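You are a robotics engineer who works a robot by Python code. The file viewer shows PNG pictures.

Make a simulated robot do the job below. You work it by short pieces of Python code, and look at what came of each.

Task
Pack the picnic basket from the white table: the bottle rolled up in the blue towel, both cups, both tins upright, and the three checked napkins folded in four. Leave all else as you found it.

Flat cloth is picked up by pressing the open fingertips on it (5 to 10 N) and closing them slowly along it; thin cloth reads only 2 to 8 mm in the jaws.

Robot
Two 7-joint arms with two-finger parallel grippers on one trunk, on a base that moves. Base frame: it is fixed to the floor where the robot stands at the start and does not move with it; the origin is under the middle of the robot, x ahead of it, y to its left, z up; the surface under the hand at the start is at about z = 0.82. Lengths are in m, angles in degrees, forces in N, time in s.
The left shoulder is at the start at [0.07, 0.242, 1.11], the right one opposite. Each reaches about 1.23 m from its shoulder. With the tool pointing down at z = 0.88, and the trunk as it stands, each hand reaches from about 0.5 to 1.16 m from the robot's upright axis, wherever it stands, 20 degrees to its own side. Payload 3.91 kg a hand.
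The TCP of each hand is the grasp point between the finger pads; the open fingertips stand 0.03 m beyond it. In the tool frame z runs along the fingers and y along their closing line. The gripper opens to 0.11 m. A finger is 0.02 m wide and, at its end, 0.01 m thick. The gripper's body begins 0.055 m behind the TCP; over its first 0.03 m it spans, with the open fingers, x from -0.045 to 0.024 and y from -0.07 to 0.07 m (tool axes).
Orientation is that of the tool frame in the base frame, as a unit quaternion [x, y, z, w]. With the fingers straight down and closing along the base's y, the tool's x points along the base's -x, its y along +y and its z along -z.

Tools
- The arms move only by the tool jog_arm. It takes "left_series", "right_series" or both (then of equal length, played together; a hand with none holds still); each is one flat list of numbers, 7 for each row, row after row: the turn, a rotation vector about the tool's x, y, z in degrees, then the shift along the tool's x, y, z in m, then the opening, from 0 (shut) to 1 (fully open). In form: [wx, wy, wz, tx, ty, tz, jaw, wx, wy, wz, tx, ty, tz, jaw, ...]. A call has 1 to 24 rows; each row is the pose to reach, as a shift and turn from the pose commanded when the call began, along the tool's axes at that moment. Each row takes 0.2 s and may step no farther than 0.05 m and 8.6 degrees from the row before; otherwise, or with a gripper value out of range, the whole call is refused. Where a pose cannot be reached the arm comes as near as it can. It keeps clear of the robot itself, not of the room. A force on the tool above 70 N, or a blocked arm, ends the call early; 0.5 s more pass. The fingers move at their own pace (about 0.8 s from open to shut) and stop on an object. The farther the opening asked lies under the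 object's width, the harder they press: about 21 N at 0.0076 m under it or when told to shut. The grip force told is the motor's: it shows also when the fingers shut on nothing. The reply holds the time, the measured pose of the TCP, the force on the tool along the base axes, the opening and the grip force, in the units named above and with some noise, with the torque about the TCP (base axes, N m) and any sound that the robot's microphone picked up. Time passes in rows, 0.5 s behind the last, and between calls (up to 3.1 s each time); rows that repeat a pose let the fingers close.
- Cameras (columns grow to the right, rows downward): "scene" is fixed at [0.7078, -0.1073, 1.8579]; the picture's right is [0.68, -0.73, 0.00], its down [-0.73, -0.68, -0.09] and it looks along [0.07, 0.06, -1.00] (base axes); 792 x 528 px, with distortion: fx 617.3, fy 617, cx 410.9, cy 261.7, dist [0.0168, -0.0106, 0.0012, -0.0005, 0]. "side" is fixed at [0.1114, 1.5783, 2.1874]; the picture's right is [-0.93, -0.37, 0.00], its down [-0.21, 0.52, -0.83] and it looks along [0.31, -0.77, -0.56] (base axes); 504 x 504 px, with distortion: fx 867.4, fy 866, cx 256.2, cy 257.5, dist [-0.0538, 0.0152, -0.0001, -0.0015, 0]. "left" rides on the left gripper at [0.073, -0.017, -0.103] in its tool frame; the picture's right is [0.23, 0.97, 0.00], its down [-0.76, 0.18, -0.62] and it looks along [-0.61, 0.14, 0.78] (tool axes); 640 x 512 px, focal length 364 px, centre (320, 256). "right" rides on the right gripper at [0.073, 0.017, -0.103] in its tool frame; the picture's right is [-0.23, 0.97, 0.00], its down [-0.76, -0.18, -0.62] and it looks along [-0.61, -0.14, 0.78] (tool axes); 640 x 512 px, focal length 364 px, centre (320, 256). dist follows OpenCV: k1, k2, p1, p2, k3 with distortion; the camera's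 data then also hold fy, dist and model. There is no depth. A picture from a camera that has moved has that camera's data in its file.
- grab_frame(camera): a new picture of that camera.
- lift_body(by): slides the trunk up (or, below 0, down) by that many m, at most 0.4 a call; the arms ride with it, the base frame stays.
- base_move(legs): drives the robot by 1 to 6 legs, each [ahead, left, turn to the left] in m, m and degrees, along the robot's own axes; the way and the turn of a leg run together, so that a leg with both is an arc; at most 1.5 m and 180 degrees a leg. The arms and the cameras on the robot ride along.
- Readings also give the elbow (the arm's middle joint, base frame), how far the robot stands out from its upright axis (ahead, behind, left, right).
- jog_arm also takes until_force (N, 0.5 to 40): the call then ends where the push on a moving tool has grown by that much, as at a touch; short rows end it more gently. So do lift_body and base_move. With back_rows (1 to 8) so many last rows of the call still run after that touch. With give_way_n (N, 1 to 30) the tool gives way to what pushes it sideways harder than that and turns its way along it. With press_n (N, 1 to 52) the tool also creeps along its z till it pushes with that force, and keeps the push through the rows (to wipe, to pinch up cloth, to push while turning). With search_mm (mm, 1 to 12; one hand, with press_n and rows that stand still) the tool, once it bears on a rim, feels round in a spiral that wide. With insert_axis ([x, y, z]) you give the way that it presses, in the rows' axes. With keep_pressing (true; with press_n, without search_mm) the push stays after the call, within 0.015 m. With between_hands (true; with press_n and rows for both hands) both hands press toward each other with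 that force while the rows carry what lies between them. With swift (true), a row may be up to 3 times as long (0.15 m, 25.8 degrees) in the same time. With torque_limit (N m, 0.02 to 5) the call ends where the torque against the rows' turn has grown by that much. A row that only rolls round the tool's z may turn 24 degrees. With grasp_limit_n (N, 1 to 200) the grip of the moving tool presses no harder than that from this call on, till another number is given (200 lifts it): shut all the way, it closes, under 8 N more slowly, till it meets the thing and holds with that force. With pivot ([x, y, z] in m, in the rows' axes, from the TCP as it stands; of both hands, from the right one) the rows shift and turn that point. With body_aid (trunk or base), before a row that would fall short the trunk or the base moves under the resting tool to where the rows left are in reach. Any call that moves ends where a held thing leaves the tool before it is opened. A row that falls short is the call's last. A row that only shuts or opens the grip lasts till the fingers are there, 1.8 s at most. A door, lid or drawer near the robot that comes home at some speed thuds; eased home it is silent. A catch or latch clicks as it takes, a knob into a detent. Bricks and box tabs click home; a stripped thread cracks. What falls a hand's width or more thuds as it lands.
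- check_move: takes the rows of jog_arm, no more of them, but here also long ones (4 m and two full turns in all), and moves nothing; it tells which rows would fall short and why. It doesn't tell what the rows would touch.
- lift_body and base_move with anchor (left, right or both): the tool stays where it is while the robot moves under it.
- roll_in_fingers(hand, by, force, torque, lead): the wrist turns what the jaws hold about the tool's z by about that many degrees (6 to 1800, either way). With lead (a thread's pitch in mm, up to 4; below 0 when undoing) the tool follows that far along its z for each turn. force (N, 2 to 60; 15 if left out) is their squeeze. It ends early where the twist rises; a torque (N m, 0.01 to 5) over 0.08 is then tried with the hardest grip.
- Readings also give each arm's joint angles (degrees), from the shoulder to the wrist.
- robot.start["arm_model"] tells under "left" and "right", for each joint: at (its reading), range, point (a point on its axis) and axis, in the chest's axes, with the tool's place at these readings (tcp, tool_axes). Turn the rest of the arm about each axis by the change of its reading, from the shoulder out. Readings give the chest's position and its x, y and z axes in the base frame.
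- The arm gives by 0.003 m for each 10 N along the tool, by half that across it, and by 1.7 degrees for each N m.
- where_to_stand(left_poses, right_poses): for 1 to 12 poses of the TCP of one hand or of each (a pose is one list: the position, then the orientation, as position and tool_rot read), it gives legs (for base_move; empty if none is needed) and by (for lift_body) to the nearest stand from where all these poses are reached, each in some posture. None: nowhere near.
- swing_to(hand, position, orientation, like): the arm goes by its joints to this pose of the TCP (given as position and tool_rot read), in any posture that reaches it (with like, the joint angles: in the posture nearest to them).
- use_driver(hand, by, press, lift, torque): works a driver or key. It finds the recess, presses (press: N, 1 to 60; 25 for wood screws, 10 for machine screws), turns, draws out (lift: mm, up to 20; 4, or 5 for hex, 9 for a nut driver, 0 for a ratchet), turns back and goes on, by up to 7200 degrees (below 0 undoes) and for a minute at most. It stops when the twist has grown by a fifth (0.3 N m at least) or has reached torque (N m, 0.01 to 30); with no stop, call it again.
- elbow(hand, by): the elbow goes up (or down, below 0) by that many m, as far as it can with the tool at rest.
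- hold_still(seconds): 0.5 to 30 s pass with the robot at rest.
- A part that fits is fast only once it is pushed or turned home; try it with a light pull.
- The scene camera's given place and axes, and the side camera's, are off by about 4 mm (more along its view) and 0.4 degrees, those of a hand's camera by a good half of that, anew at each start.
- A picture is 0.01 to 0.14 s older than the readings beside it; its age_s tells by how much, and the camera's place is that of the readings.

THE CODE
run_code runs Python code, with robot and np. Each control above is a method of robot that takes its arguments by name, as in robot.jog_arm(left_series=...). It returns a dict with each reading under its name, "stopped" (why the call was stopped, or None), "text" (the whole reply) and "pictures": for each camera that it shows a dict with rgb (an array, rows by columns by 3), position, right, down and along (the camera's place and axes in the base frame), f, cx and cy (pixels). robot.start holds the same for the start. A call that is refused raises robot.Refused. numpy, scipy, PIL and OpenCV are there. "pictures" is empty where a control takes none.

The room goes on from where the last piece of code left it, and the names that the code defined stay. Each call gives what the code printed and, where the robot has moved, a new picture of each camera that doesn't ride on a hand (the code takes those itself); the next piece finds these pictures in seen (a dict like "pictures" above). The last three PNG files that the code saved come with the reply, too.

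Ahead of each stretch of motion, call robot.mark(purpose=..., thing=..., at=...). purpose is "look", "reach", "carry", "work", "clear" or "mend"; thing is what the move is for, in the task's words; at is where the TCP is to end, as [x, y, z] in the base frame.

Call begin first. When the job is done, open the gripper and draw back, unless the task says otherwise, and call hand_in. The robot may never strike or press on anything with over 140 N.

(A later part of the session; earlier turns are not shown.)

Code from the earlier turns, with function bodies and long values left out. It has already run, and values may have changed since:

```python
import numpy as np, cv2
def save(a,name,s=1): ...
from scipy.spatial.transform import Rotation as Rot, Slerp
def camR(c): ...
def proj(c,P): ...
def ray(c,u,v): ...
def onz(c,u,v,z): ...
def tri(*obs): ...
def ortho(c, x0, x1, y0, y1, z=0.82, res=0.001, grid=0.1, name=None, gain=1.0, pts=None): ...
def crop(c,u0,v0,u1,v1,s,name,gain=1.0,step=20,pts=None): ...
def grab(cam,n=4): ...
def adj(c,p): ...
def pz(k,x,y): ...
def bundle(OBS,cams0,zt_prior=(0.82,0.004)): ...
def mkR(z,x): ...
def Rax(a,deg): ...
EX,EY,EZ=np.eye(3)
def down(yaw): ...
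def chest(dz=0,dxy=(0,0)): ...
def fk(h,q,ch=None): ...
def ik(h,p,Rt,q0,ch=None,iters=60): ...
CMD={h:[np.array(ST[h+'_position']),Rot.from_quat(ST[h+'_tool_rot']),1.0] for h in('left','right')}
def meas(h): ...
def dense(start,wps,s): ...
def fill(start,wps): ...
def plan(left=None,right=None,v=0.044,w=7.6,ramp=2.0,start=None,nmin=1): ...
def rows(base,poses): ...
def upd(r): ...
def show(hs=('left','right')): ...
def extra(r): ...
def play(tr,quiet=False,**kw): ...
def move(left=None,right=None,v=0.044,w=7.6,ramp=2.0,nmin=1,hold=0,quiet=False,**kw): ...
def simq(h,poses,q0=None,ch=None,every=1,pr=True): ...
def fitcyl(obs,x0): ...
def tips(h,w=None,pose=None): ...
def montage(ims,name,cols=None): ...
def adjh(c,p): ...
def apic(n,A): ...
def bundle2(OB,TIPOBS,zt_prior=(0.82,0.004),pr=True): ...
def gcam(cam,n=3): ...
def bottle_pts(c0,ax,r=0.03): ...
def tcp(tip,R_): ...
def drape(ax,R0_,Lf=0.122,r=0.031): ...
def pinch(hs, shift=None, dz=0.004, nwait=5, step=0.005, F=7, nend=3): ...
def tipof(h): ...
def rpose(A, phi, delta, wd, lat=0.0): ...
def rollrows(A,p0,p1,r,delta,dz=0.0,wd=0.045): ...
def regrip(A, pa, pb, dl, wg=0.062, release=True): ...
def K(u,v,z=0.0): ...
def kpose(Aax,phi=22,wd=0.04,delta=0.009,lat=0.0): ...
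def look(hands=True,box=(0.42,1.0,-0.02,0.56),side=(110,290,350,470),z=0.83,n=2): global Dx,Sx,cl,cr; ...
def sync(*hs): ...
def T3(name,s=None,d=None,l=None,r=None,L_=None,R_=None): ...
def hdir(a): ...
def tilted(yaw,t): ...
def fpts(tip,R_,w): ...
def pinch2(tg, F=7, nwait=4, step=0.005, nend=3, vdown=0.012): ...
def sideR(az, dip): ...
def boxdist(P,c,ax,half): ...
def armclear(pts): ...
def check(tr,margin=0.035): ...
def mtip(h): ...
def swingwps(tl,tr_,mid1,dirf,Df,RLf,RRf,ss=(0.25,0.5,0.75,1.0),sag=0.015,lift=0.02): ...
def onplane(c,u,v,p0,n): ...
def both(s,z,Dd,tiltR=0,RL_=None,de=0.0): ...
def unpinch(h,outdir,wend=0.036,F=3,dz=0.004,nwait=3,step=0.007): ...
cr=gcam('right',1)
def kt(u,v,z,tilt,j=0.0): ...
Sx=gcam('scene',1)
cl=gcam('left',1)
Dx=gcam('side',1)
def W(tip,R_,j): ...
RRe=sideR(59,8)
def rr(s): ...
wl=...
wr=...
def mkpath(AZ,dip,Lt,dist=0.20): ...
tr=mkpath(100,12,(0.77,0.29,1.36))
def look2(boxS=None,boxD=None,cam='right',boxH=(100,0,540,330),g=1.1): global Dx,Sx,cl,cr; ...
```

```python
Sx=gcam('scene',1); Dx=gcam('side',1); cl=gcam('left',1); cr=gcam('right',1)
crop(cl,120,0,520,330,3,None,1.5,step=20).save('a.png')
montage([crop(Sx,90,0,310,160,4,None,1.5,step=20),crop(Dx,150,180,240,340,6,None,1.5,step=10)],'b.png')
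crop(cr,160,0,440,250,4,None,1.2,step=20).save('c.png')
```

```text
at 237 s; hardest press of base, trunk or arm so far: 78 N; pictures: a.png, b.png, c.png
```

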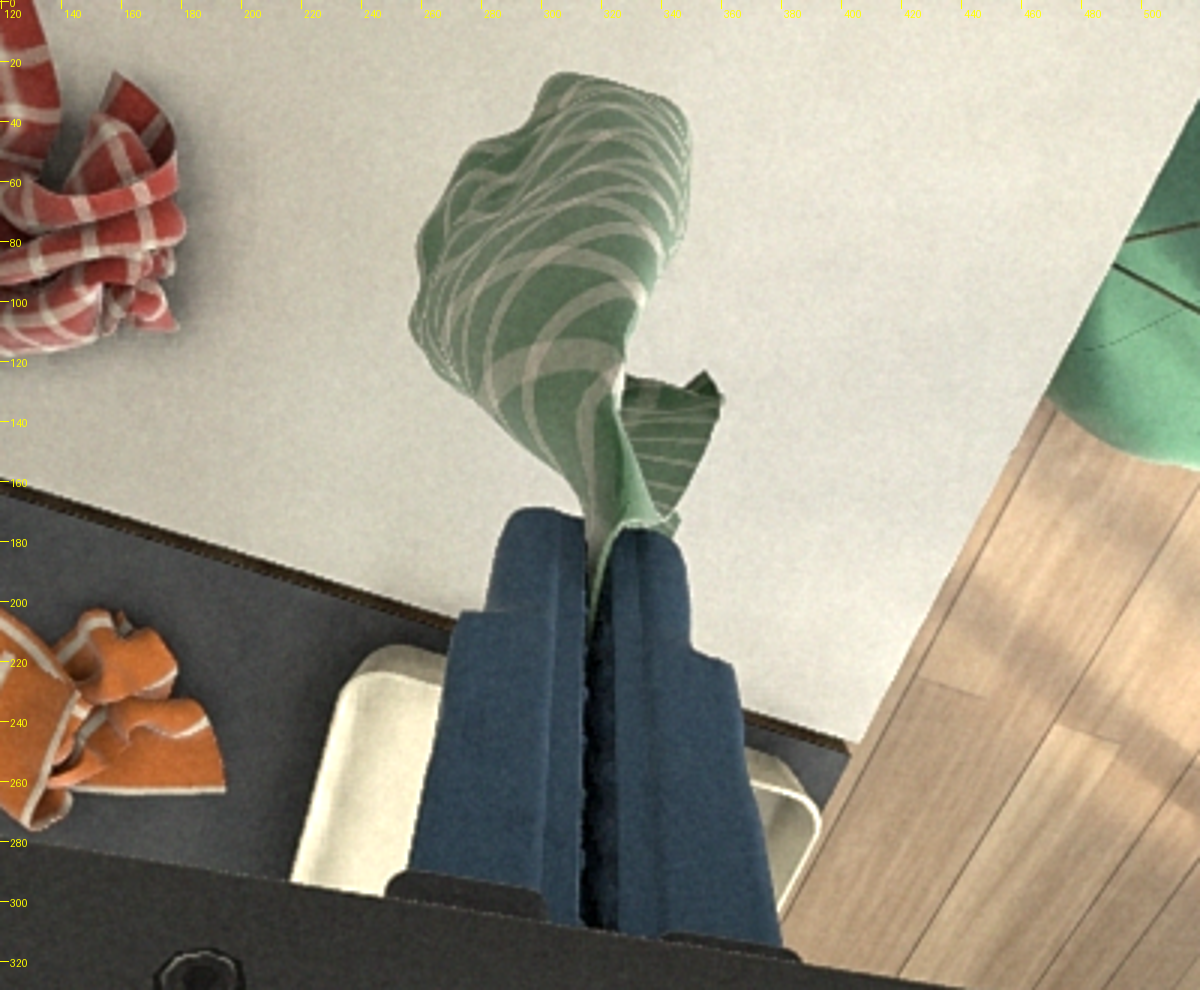

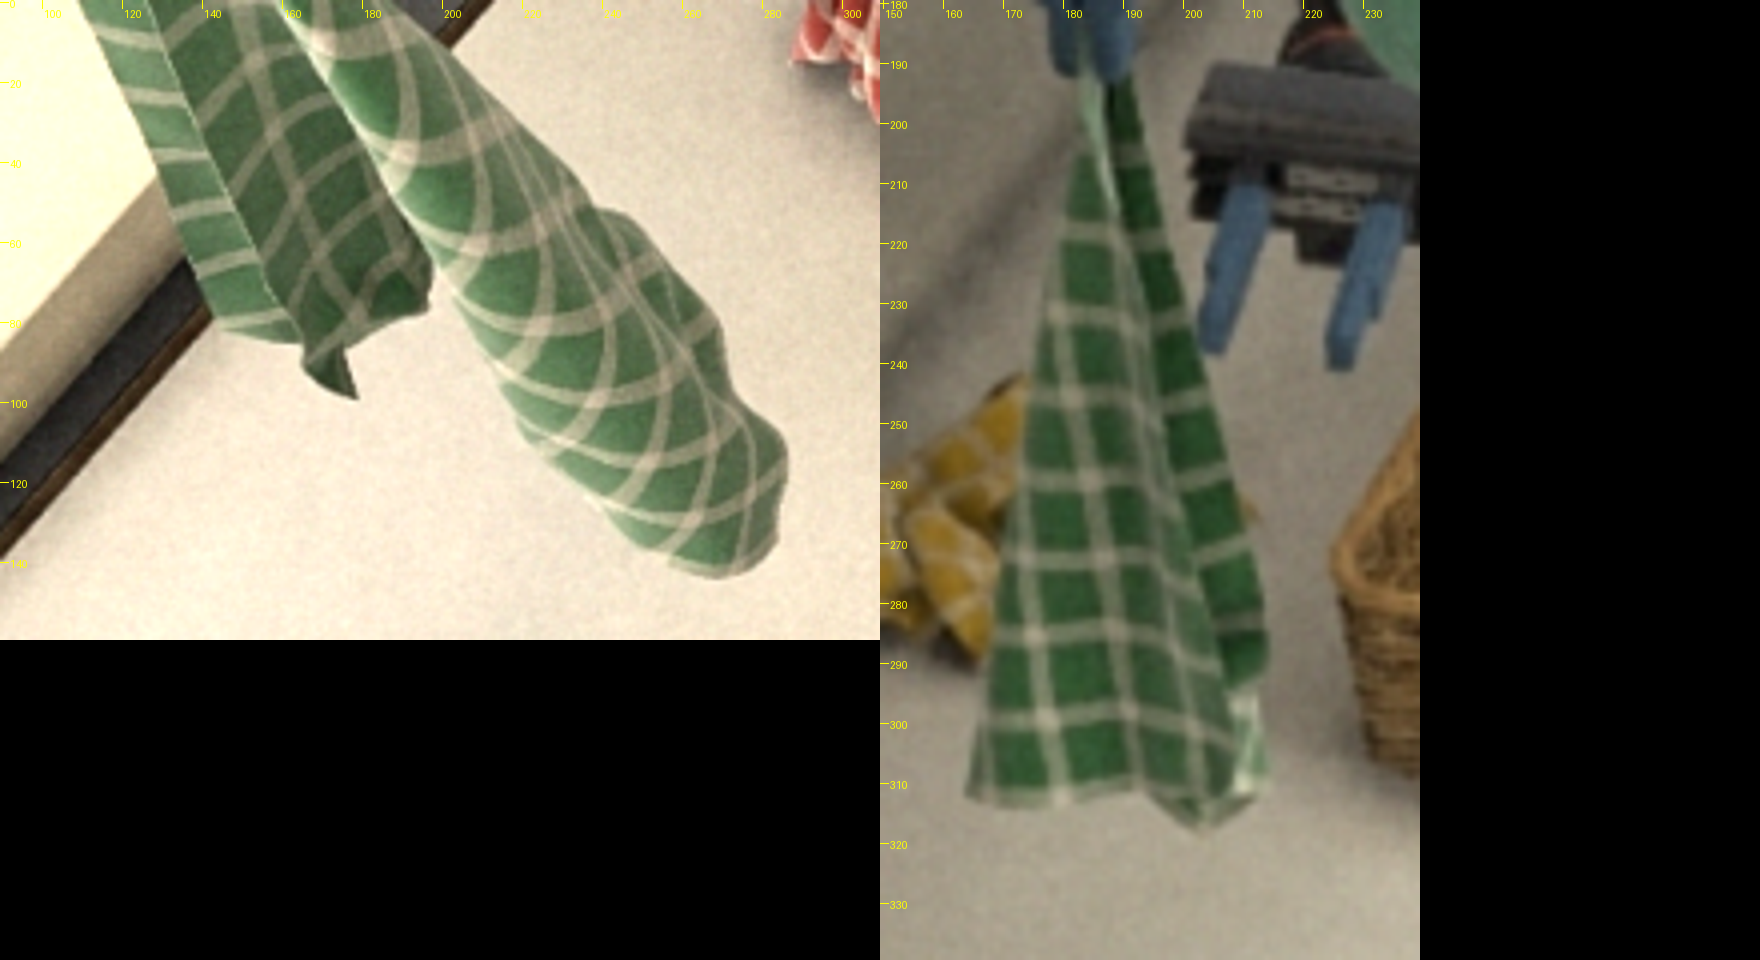

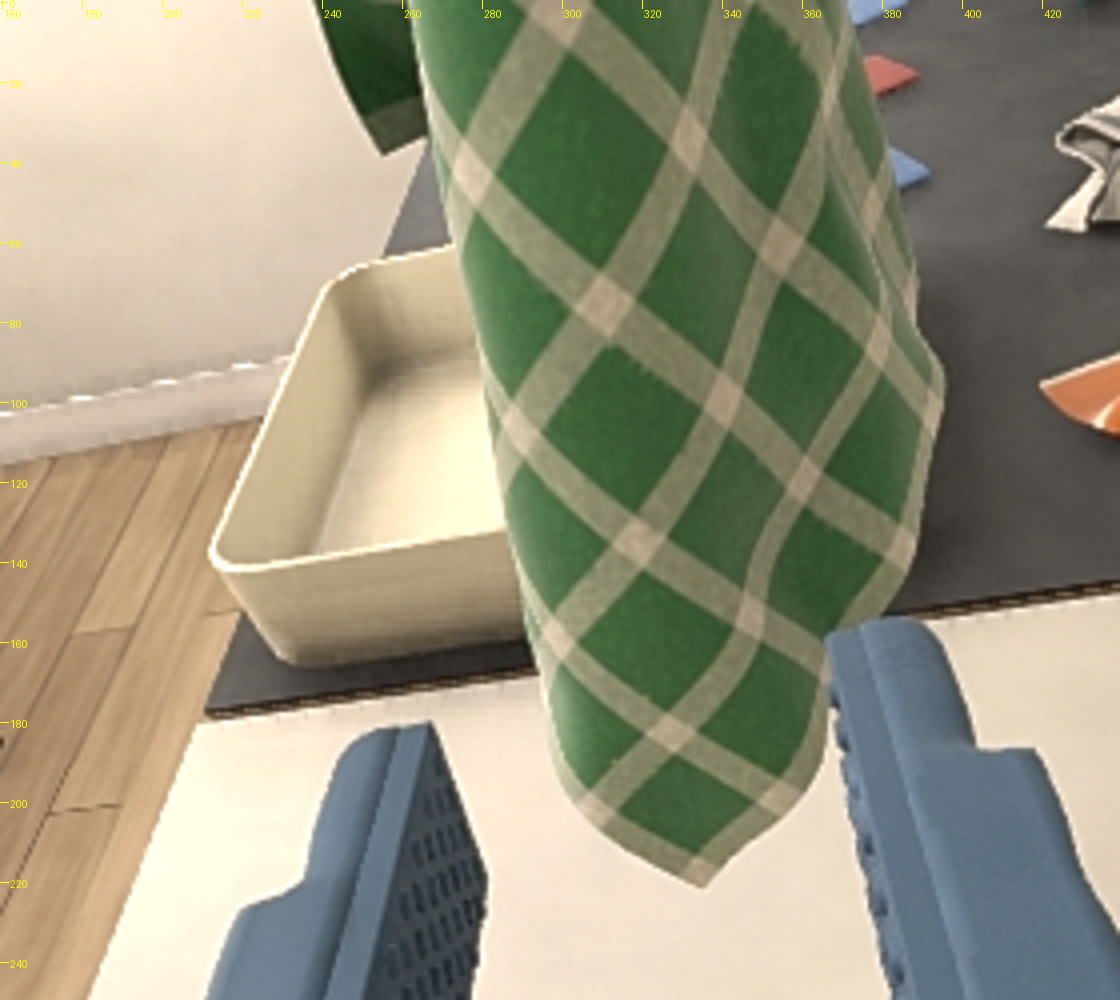

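```python
ims=[];FR=[]
for i in range(4):
    Sx=gcam('scene',1); cl=gcam('left',1); FR.append((Sx,cl))
    ims.append(crop(Sx,110,30,230,130,4,None,1.3,step=20)); 
ims+= [crop(f[1],290,95,410,195,4,None,1.5,step=20) for f in FR]
montage(ims,'a.png',4)
print([k for k in Sx['raw'].keys()])
```

```text
['position', 'right', 'down', 'along', 'f', 'cx', 'cy', 'fy', 'dist', 'model', 'age_s', 'rgb']
at 237 s; hardest press of base, trunk or arm so far: 78 N; pictures: a.png
```

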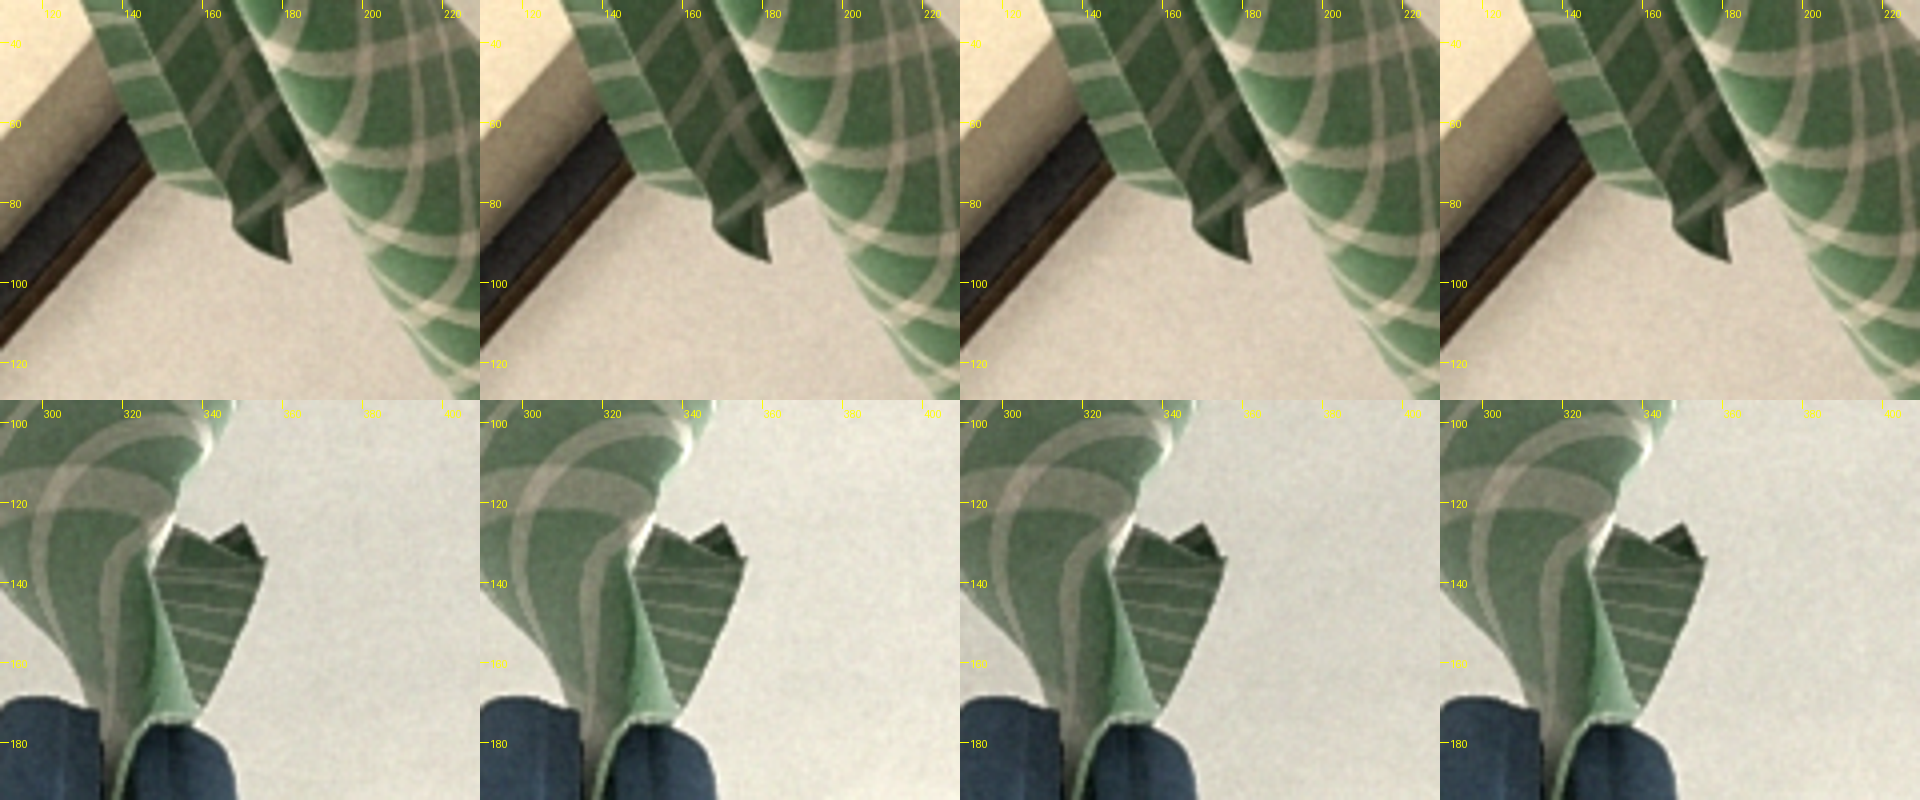

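```python
Sx=gcam('scene',3); Dx=gcam('side',3); cl=gcam('left',2); cr=gcam('right',2)
montage([crop(Sx,120,20,220,120,9,None,1.6,step=10),crop(cl,300,100,400,200,9,None,1.6,step=10)],'a.png')
montage([crop(Dx,150,240,250,340,9,None,1.7,step=10),crop(cr,200,0,300,100,9,None,1.6,step=10)],'b.png')
```

```text
at 237 s; hardest press of base, trunk or arm so far: 78 N; pictures: a.png, b.png
```

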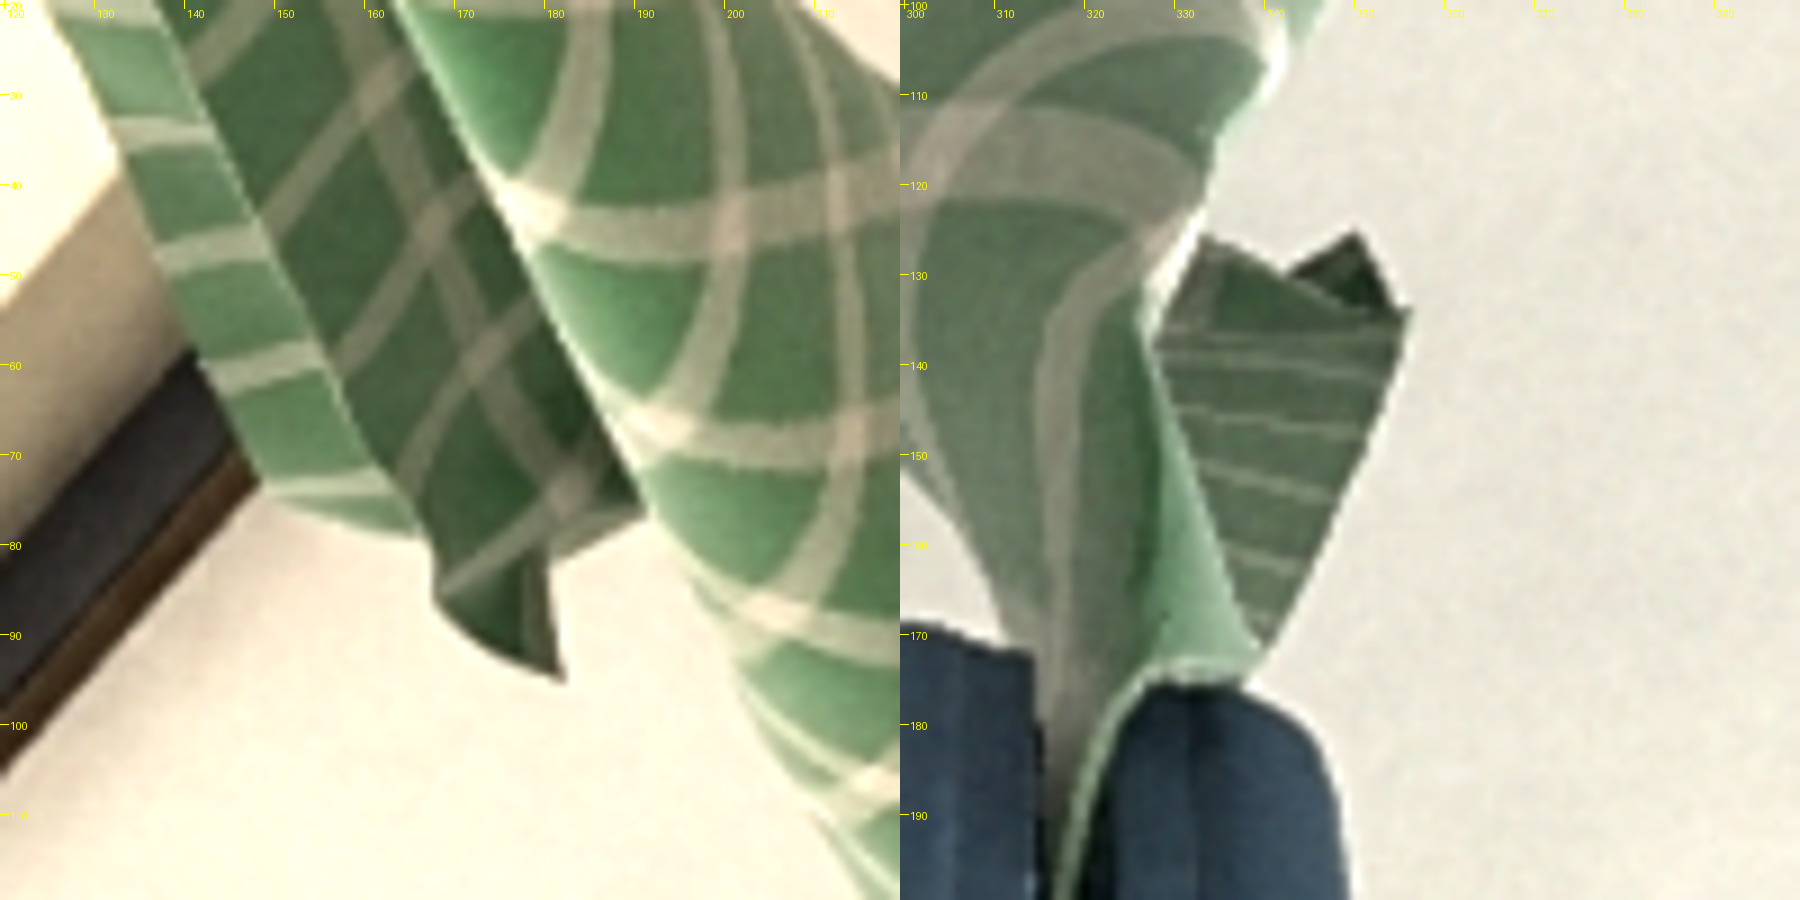

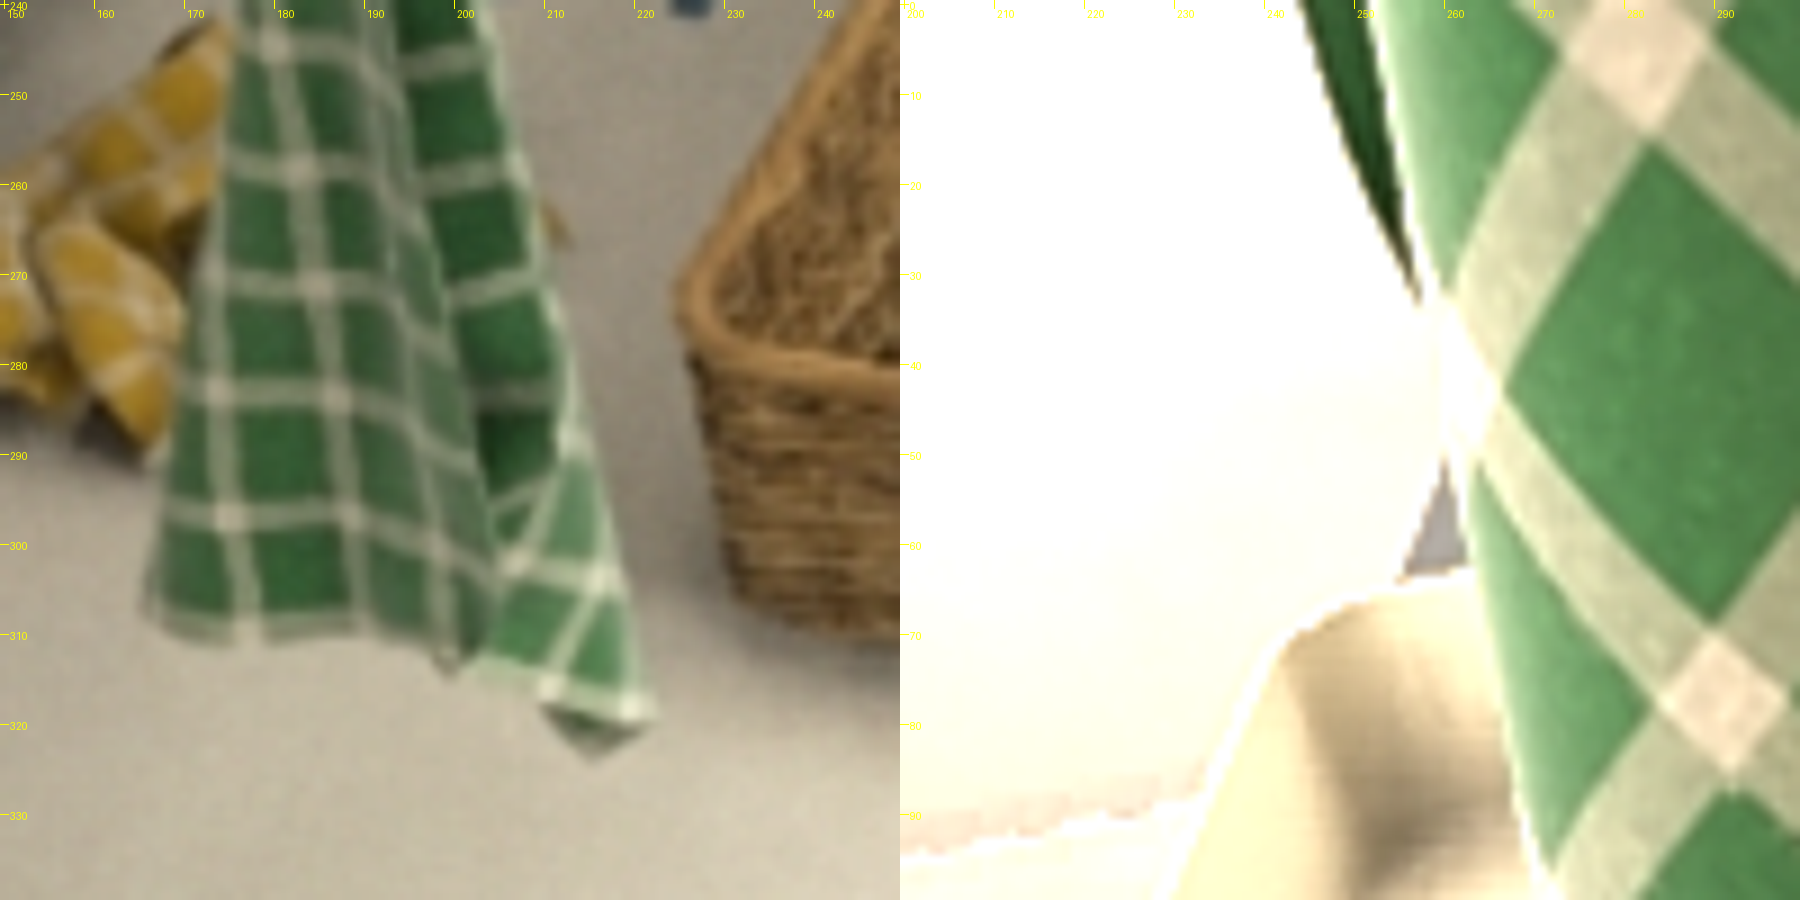

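```python
G2=T3('G2',s=(182.3,95.3),l=(350.3,125.3),r=(257,33))
print(proj(Dx,G2))
e1=T3('edge1',s=(167.8,86),l=(356,134),d=(212,284))
e2=T3('edge2',s=(163.5,75),l=(355,137),d=(209,270))
b1=T3('bottom1',s=(180.5,81.5),l=(342,130))
T3('bottom2',s=(191,77),l=(333,126))
T3('G4',s=(148,74),d=(199.5,314))
T3('G4b',s=(148,74),d=(166,307))
T3('G1',d=(215.5,323.5),r=(335,221))
print(mtip('left'))
```

```text
G2 [0.7262 0.285  1.1211] [[-0.3, 0.2], [0.8, -0.2], [1.4, -0.3]]
[211.0821 292.7819]
edge1 [0.7224 0.2891 1.1482] [[1.1, 1.2], [-0.4, -0.3], [-0.0, 1.9]]
edge2 [0.7284 0.2864 1.1789] [[0.4, -0.2], [0.0, -0.0], [0.4, 0.4]]
bottom1 [0.7362 0.2902 1.1376] [[-0.8, 0.2], [-0.7, -0.8]]
bottom2 [0.747  0.2901 1.1301] [[-2.8, 0.9], [-2.4, -2.8]]
G4 [0.7214 0.3437 1.109 ] [[1.1, -2.9], [1.9, 0.4]]
G4b [0.7528 0.3545 1.1173] [[9.9, -29.2], [18.8, 3.5]]
G1 [0.7611 0.2117 0.9759] [[-3.4, -0.3], [-7.4, 3.0]]
[0.7701 0.2895 1.3581]
at 237 s; hardest press of base, trunk or arm so far: 78 N; pictures: none, as the robot has not moved
```

```python
Lt=CMD['left'][0]+CMD['left'][1].apply([0,0,0.03]); RL0=CMD['left'][1]
ROT=90
G2e=Lt+Rax(EZ,ROT).apply(G2-mtip('left')); print(G2e)
Rr1=sideR(92,8); Rt0=CMD['right'][0]+CMD['right'][1].apply([0,0,0.03]); Rt1=G2e+EZ*0.02-hdir(92)*0.055
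sR=Slerp([0,1],Rot.concatenate([CMD['right'][1],Rr1]))
wl=[W(Lt,Rax(EZ,ROT*s)*RL0,0.0) for s in (1/3,2/3,1)]
wr=[W(Rt0+(Rt1-Rt0)*s**1.6,sR(s),0.36) for s in (1/3,2/3,1)]
tr=plan(left=wl,right=wr,ramp=4)
check(tr)
robot.mark(purpose='mend',thing='green checked napkin',at=list(map(float,tr['right'][-1][0])))
r=play(tr)
```

```text
[0.7745 0.2461 1.123 ]
16 rows; every row is in reach  [left: clear 0.157 from table at row 0, lowest elbow 1.46, end q[ 158.   30. -144.   86.  -43.   83.   38.]] [right: clear 0.149 from basket at row 5, lowest elbow 1.17, end q[ 99.  29. -94.  97.  -9.  26. -76.]]
t=240.9 rows=16 stopped=None :: left joints allow a turn about the tool's z of: [220.0, -130.0] | right joints allow a turn about the tool's z of: [300.0, -140.0] | hardest press of base, trunk or arm so far: 78 N | stops so far: 1
 left: p[0.7648 0.2884 1.3882] dcmd[-0.0697 -0.6954 -1.3442]mm dR0.3 F[0.1, 0.3, -0.5] T[-0.02, 0.01, -0.03] w0.0019 g20.8 q[148.3, 39.2, -124.0, 87.4, -56.8, 93.4, 47.4] el[0.318, 0.561, 1.469]
 right: p[0.7754 0.1605 1.1489] dcmd[-2.0819 -0.9835  1.7302]mm dR0.3 F[0.2, 1.4, 0.4] T[0.01, -0.08, -0.06] w0.0382 g0.1 q[99.8, 29.8, -94.6, 98.3, -8.7, 25.0, -75.5] el[0.551, -0.479, 1.187]
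at 241 s; hardest press of base, trunk or arm so far: 78 N; pictures: scene, side
```

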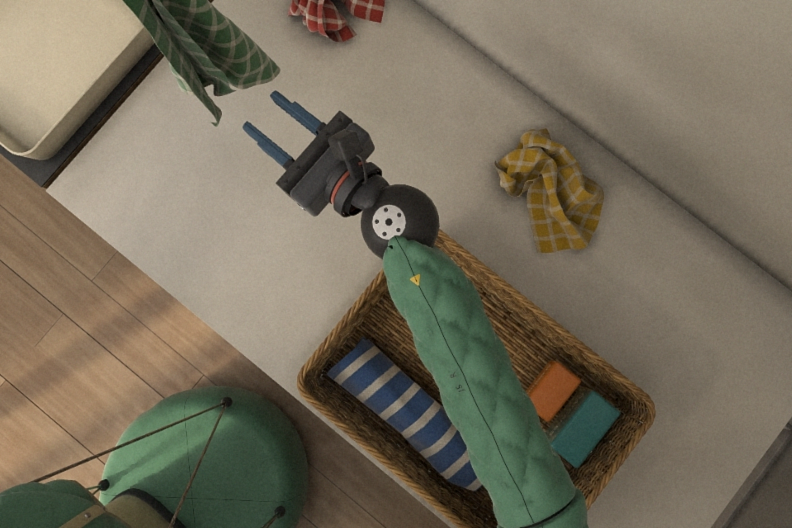

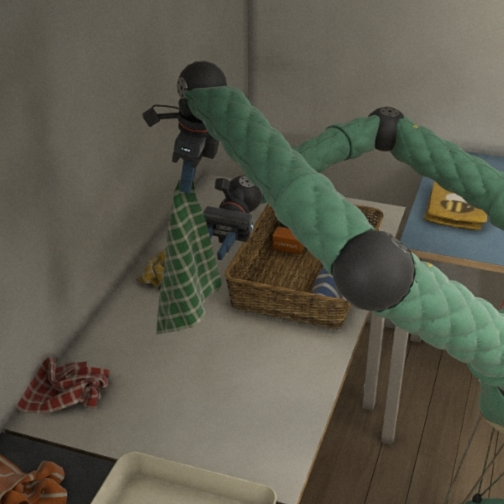

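```python
Sx=gcam('scene',1); Dx=gcam('side',1); cl=gcam('left',1); cr=gcam('right',1)
montage([crop(Sx,150,0,300,150,6,None,1.5,step=10),crop(cl,270,70,420,220,6,None,1.6,step=10)],'a.png')
montage([crop(Dx,120,210,270,360,6,None,1.7,step=10),crop(cr,210,0,435,225,4,None,1.2,step=20)],'b.png')
print([proj(c,G2e) for c in (Sx,cl,Dx,cr)])
```

```text
[array([231.698,  87.601]), array([349.9795, 127.8582]), array([197.7134, 276.7038]), array([331.3818, 159.6445])]
at 241 s; hardest press of base, trunk or arm so far: 78 N; pictures: a.png, b.png
```

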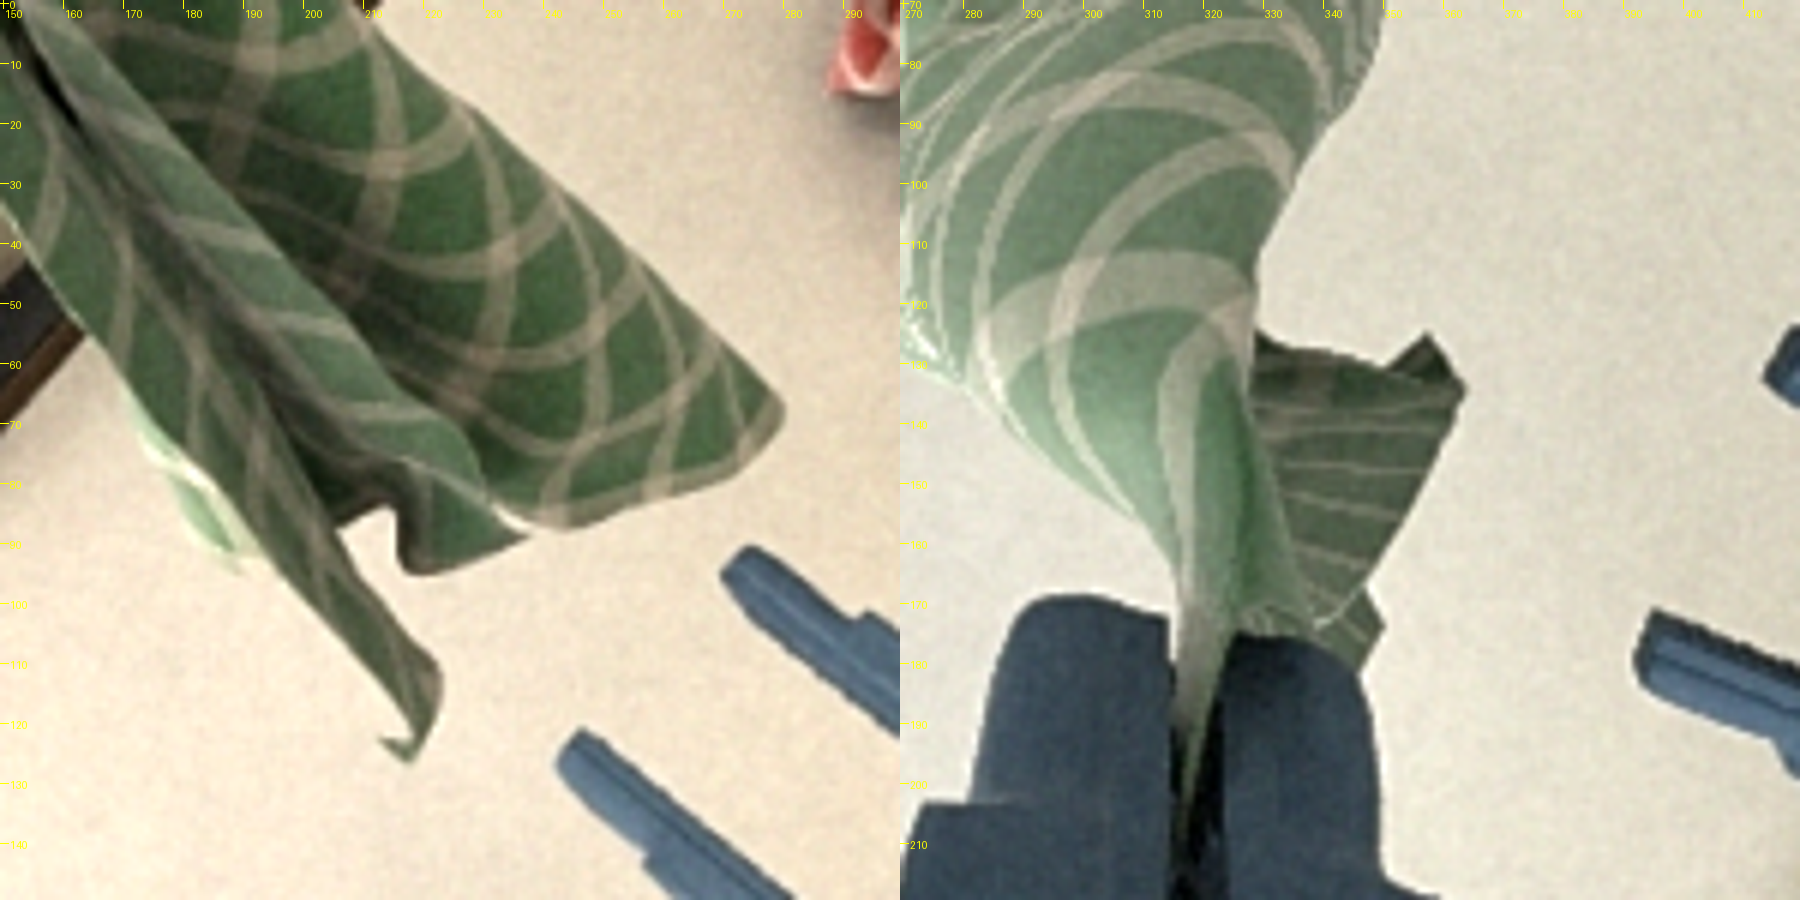

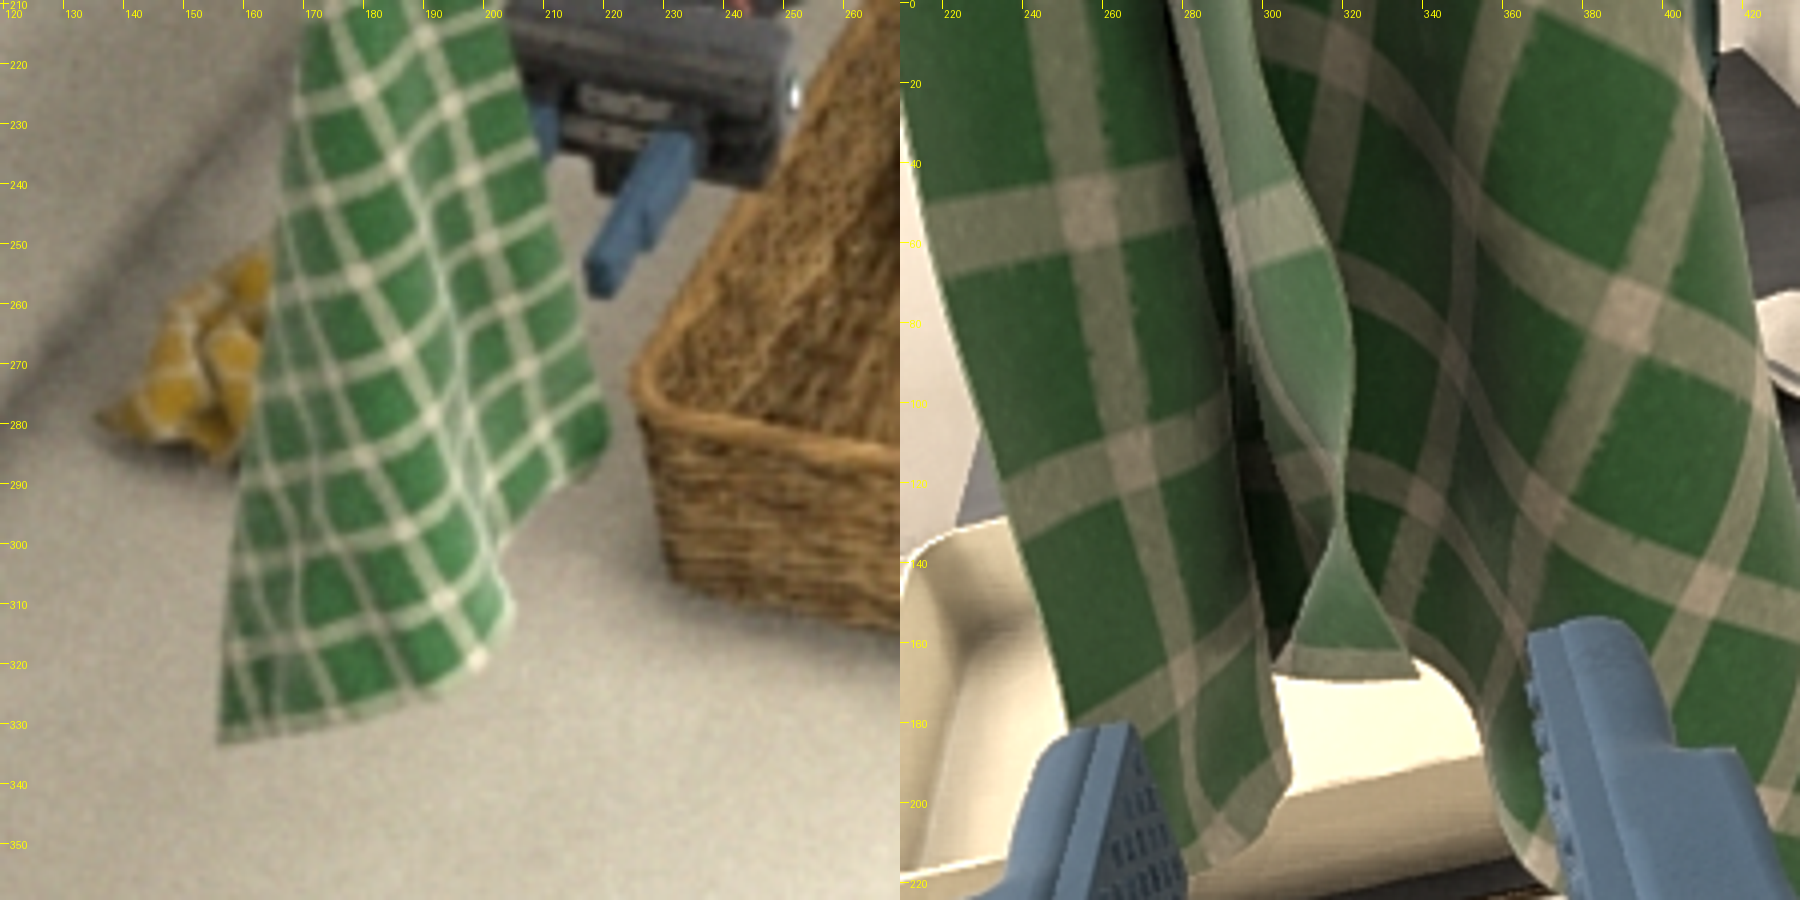

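```python
G2=T3('G2',s=(237.5,89),l=(357.3,124.7),r=(339.5,169))
T3('bend',s=(218,95),r=(302,168))
T3('bend2',s=(214.5,84),l=(351,130))
T3('edge stripe1',s=(229.5,81),l=(363.5,134.5),r=(319,120))
T3('edge stripe2',s=(224,69),r=(313,52))
T3('G4',s=(218,126),r=(290,216))
print(mtip('right'))
```

```text
G2 [0.7788 0.2404 1.12  ] [[0.7, 0.0], [-0.7, 0.8], [0.7, -0.6]]
bend [0.756  0.2549 1.1161] [[-0.3, 0.7], [1.2, -0.8]]
bend2 [0.7687 0.2504 1.1475] [[5.4, -3.0], [-4.8, 6.4]]
edge stripe1 [0.7757 0.2377 1.1525] [[0.9, 1.2], [-1.5, 1.1], [2.9, -2.7]]
edge stripe2 [0.7787 0.2396 1.1814] [[-0.3, 0.4], [1.1, -0.6]]
G4 [0.7344 0.245  1.0854] [[1.0, -4.6], [-7.3, 5.5]]
[0.7742 0.1902 1.1447]
at 241 s; hardest press of base, trunk or arm so far: 78 N; pictures: none, as the robot has not moved
```

```python
Sx=gcam('scene',3); cr=gcam('right',2)
montage([crop(Sx,170,40,260,135,10,None,1.6,step=10),crop(cr,200,0,400,240,4,None,1.5,step=20)],'a.png')
for px in [(307,195),(300,150),(293,100),(290,216),(250,180),(236,112),(268,115),(280,170)]:
    o,d=ray(cr,*px) if True else None
    print(px,[ (np.round(o+d*(y-o[1])/d[1],3).tolist(),np.round(proj(Sx,o+d*(y-o[1])/d[1]),0).tolist()) for y in (0.23,0.245,0.26,0.275)])
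```

```text
Traceback (most recent call last):
  File "code86", line 5, in <module>
    o,d=ray(cr,*px) if True else None
    ^^^
ValueError: too many values to unpack (expected 2)
at 241 s; hardest press of base, trunk or arm so far: 78 N; pictures: a.png
```

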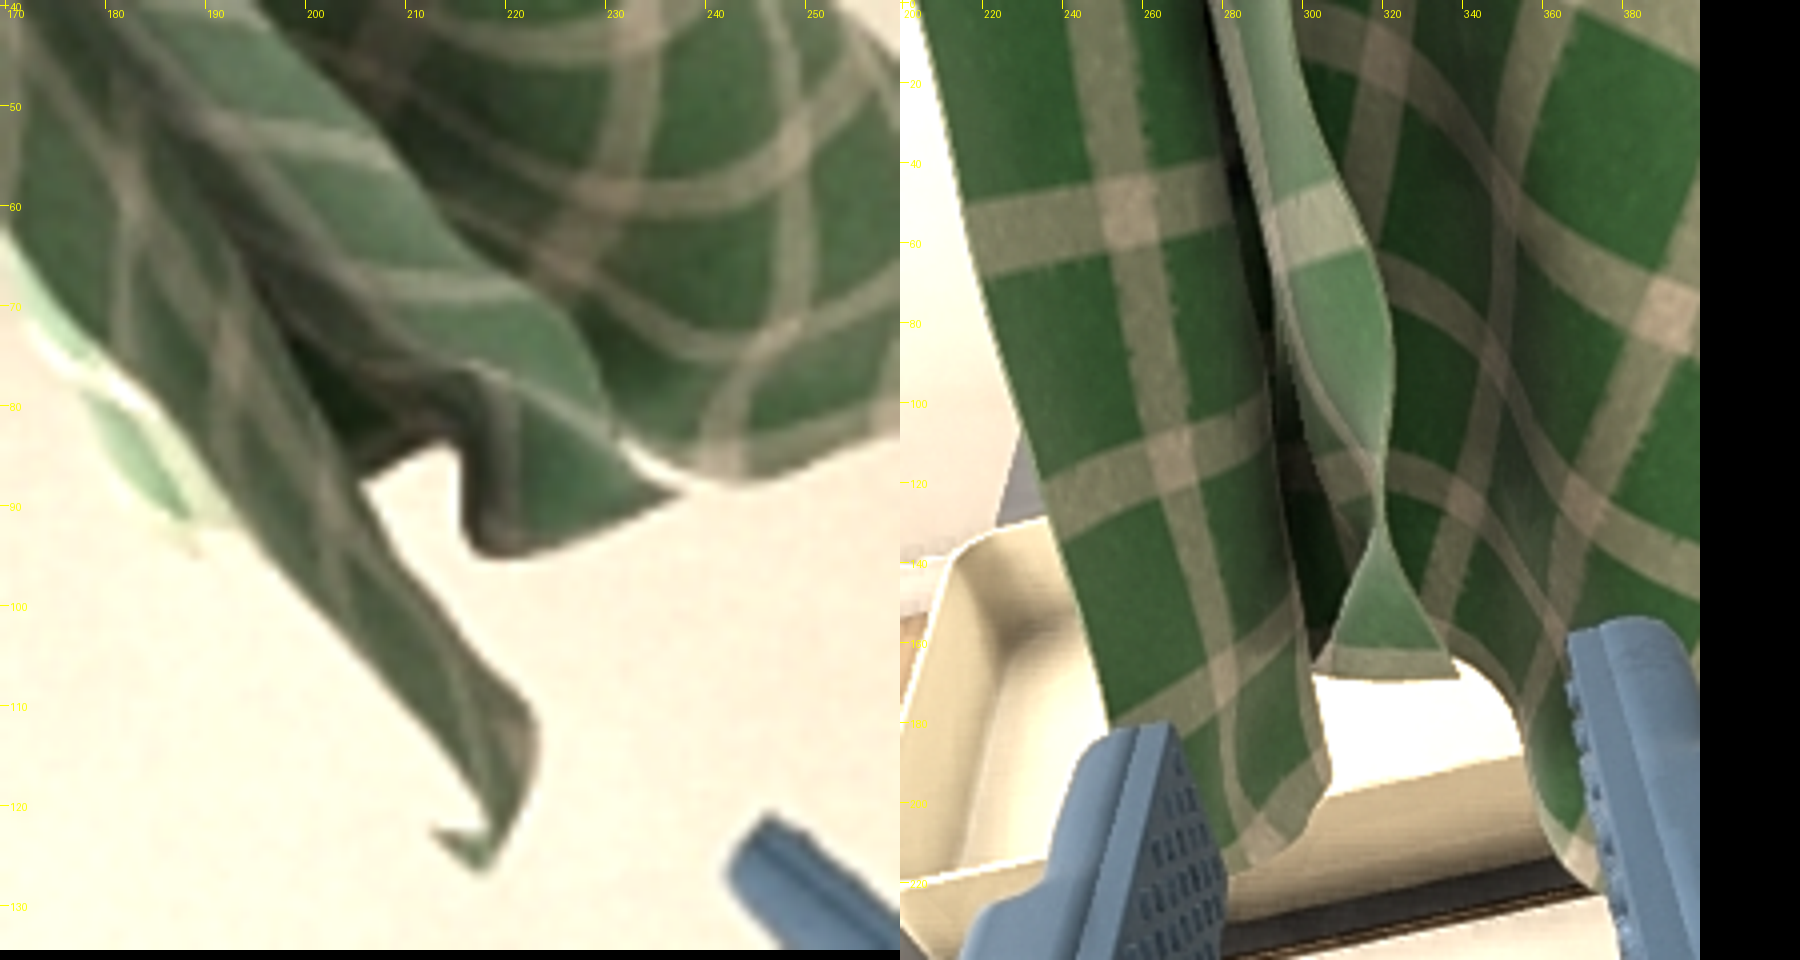

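```python
for px in [(307,195),(300,150),(293,100),(290,216),(250,180),(236,112),(268,115),(280,170)]:
    o=np.array(cr['position']); d=ray(cr,*px)
    print(px,[ (np.round(o+d*(y-o[1])/d[1],3).tolist(),np.round(proj(Sx,o+d*(y-o[1])/d[1]),0).tolist()) for y in (0.23,0.245,0.26,0.275)])
```

```text
(307, 195) [([0.759, 0.23, 1.114], [234.0, 108.0]), ([0.755, 0.245, 1.103], [226.0, 105.0]), ([0.752, 0.26, 1.092], [219.0, 102.0]), ([0.749, 0.275, 1.081], [211.0, 100.0])]
(300, 150) [([0.762, 0.23, 1.142], [230.0, 98.0]), ([0.759, 0.245, 1.133], [221.0, 94.0]), ([0.756, 0.26, 1.125], [213.0, 90.0]), ([0.753, 0.275, 1.116], [204.0, 87.0])]
(293, 100) [([0.766, 0.23, 1.167], [226.0, 88.0]), ([0.763, 0.245, 1.161], [216.0, 83.0]), ([0.76, 0.26, 1.154], [207.0, 78.0]), ([0.758, 0.275, 1.148], [198.0, 74.0])]
(290, 216) [([0.745, 0.23, 1.101], [230.0, 119.0]), ([0.74, 0.245, 1.089], [221.0, 117.0]), ([0.736, 0.26, 1.077], [213.0, 115.0]), ([0.731, 0.275, 1.064], [206.0, 113.0])]
(250, 180) [([0.731, 0.23, 1.13], [215.0, 120.0]), ([0.725, 0.245, 1.121], [205.0, 118.0]), ([0.719, 0.26, 1.111], [196.0, 116.0]), ([0.714, 0.275, 1.102], [186.0, 114.0])]
(236, 112) [([0.738, 0.23, 1.167], [209.0, 105.0]), ([0.733, 0.245, 1.161], [198.0, 101.0]), ([0.728, 0.26, 1.155], [188.0, 98.0]), ([0.723, 0.275, 1.149], [177.0, 95.0])]
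(268, 115) [([0.752, 0.23, 1.163], [219.0, 97.0]), ([0.748, 0.245, 1.156], [209.0, 93.0]), ([0.745, 0.26, 1.15], [199.0, 90.0]), ([0.741, 0.275, 1.143], [190.0, 86.0])]
(280, 170) [([0.749, 0.23, 1.133], [224.0, 108.0]), ([0.745, 0.245, 1.123], [215.0, 106.0]), ([0.74, 0.26, 1.114], [206.0, 103.0]), ([0.736, 0.275, 1.105], [198.0, 100.0])]
at 241 s; hardest press of base, trunk or arm so far: 78 N; pictures: none, as the robot has not moved
```

```python
Rg=sideR(108,6); tipg=np.array([0.7705,0.2655,1.1335])
wr=[W(tipg-hdir(108)*0.036+EZ*0.003,sideR(104,7),0.33),W(tipg,Rg,0.30)]
tr=plan(right=wr,v=0.022)
tr['right']+=[[tr['right'][-1][0],Rg,j] for j in (0.1,0.0,0.0)]
check(tr)
robot.mark(purpose='mend',thing='green checked napkin',at=list(map(float,tcp(tipg,Rg))))
r=play(tr)
Sx=gcam('scene',1); cl=gcam('left',1); cr=gcam('right',1)
montage([crop(Sx,160,20,280,140,7,None,1.6,step=10),crop(cr,200,0,440,280,3,None,1.5,step=20)],'a.png')
crop(cl,290,90,410,210,7,None,1.6,step=10).save('b.png')
```

```text
9 rows; every row is in reach  [right: clear 0.123 from basket at row 5, lowest elbow 1.14, end q[ 94.  19. -90.  84.  -7.  44. -81.]]
t=248.7 rows=9 stopped=None :: right joints allow a turn about the tool's z of: [300.0, -120.0] | hardest press of base, trunk or arm so far: 78 N | stops so far: 1
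 right: p[0.7775 0.2358 1.1391] dcmd[-2.2197 -1.3246  2.4641]mm dR0.2 F[0.4, 1.2, 0.5] T[0.0, -0.06, -0.01] w0.002 g3.5 q[94.4, 19.6, -89.7, 85.9, -7.3, 42.3, -81.0] el[0.59, -0.389, 1.148]
at 249 s; hardest press of base, trunk or arm so far: 78 N; pictures: scene, side, a.png, b.png
```

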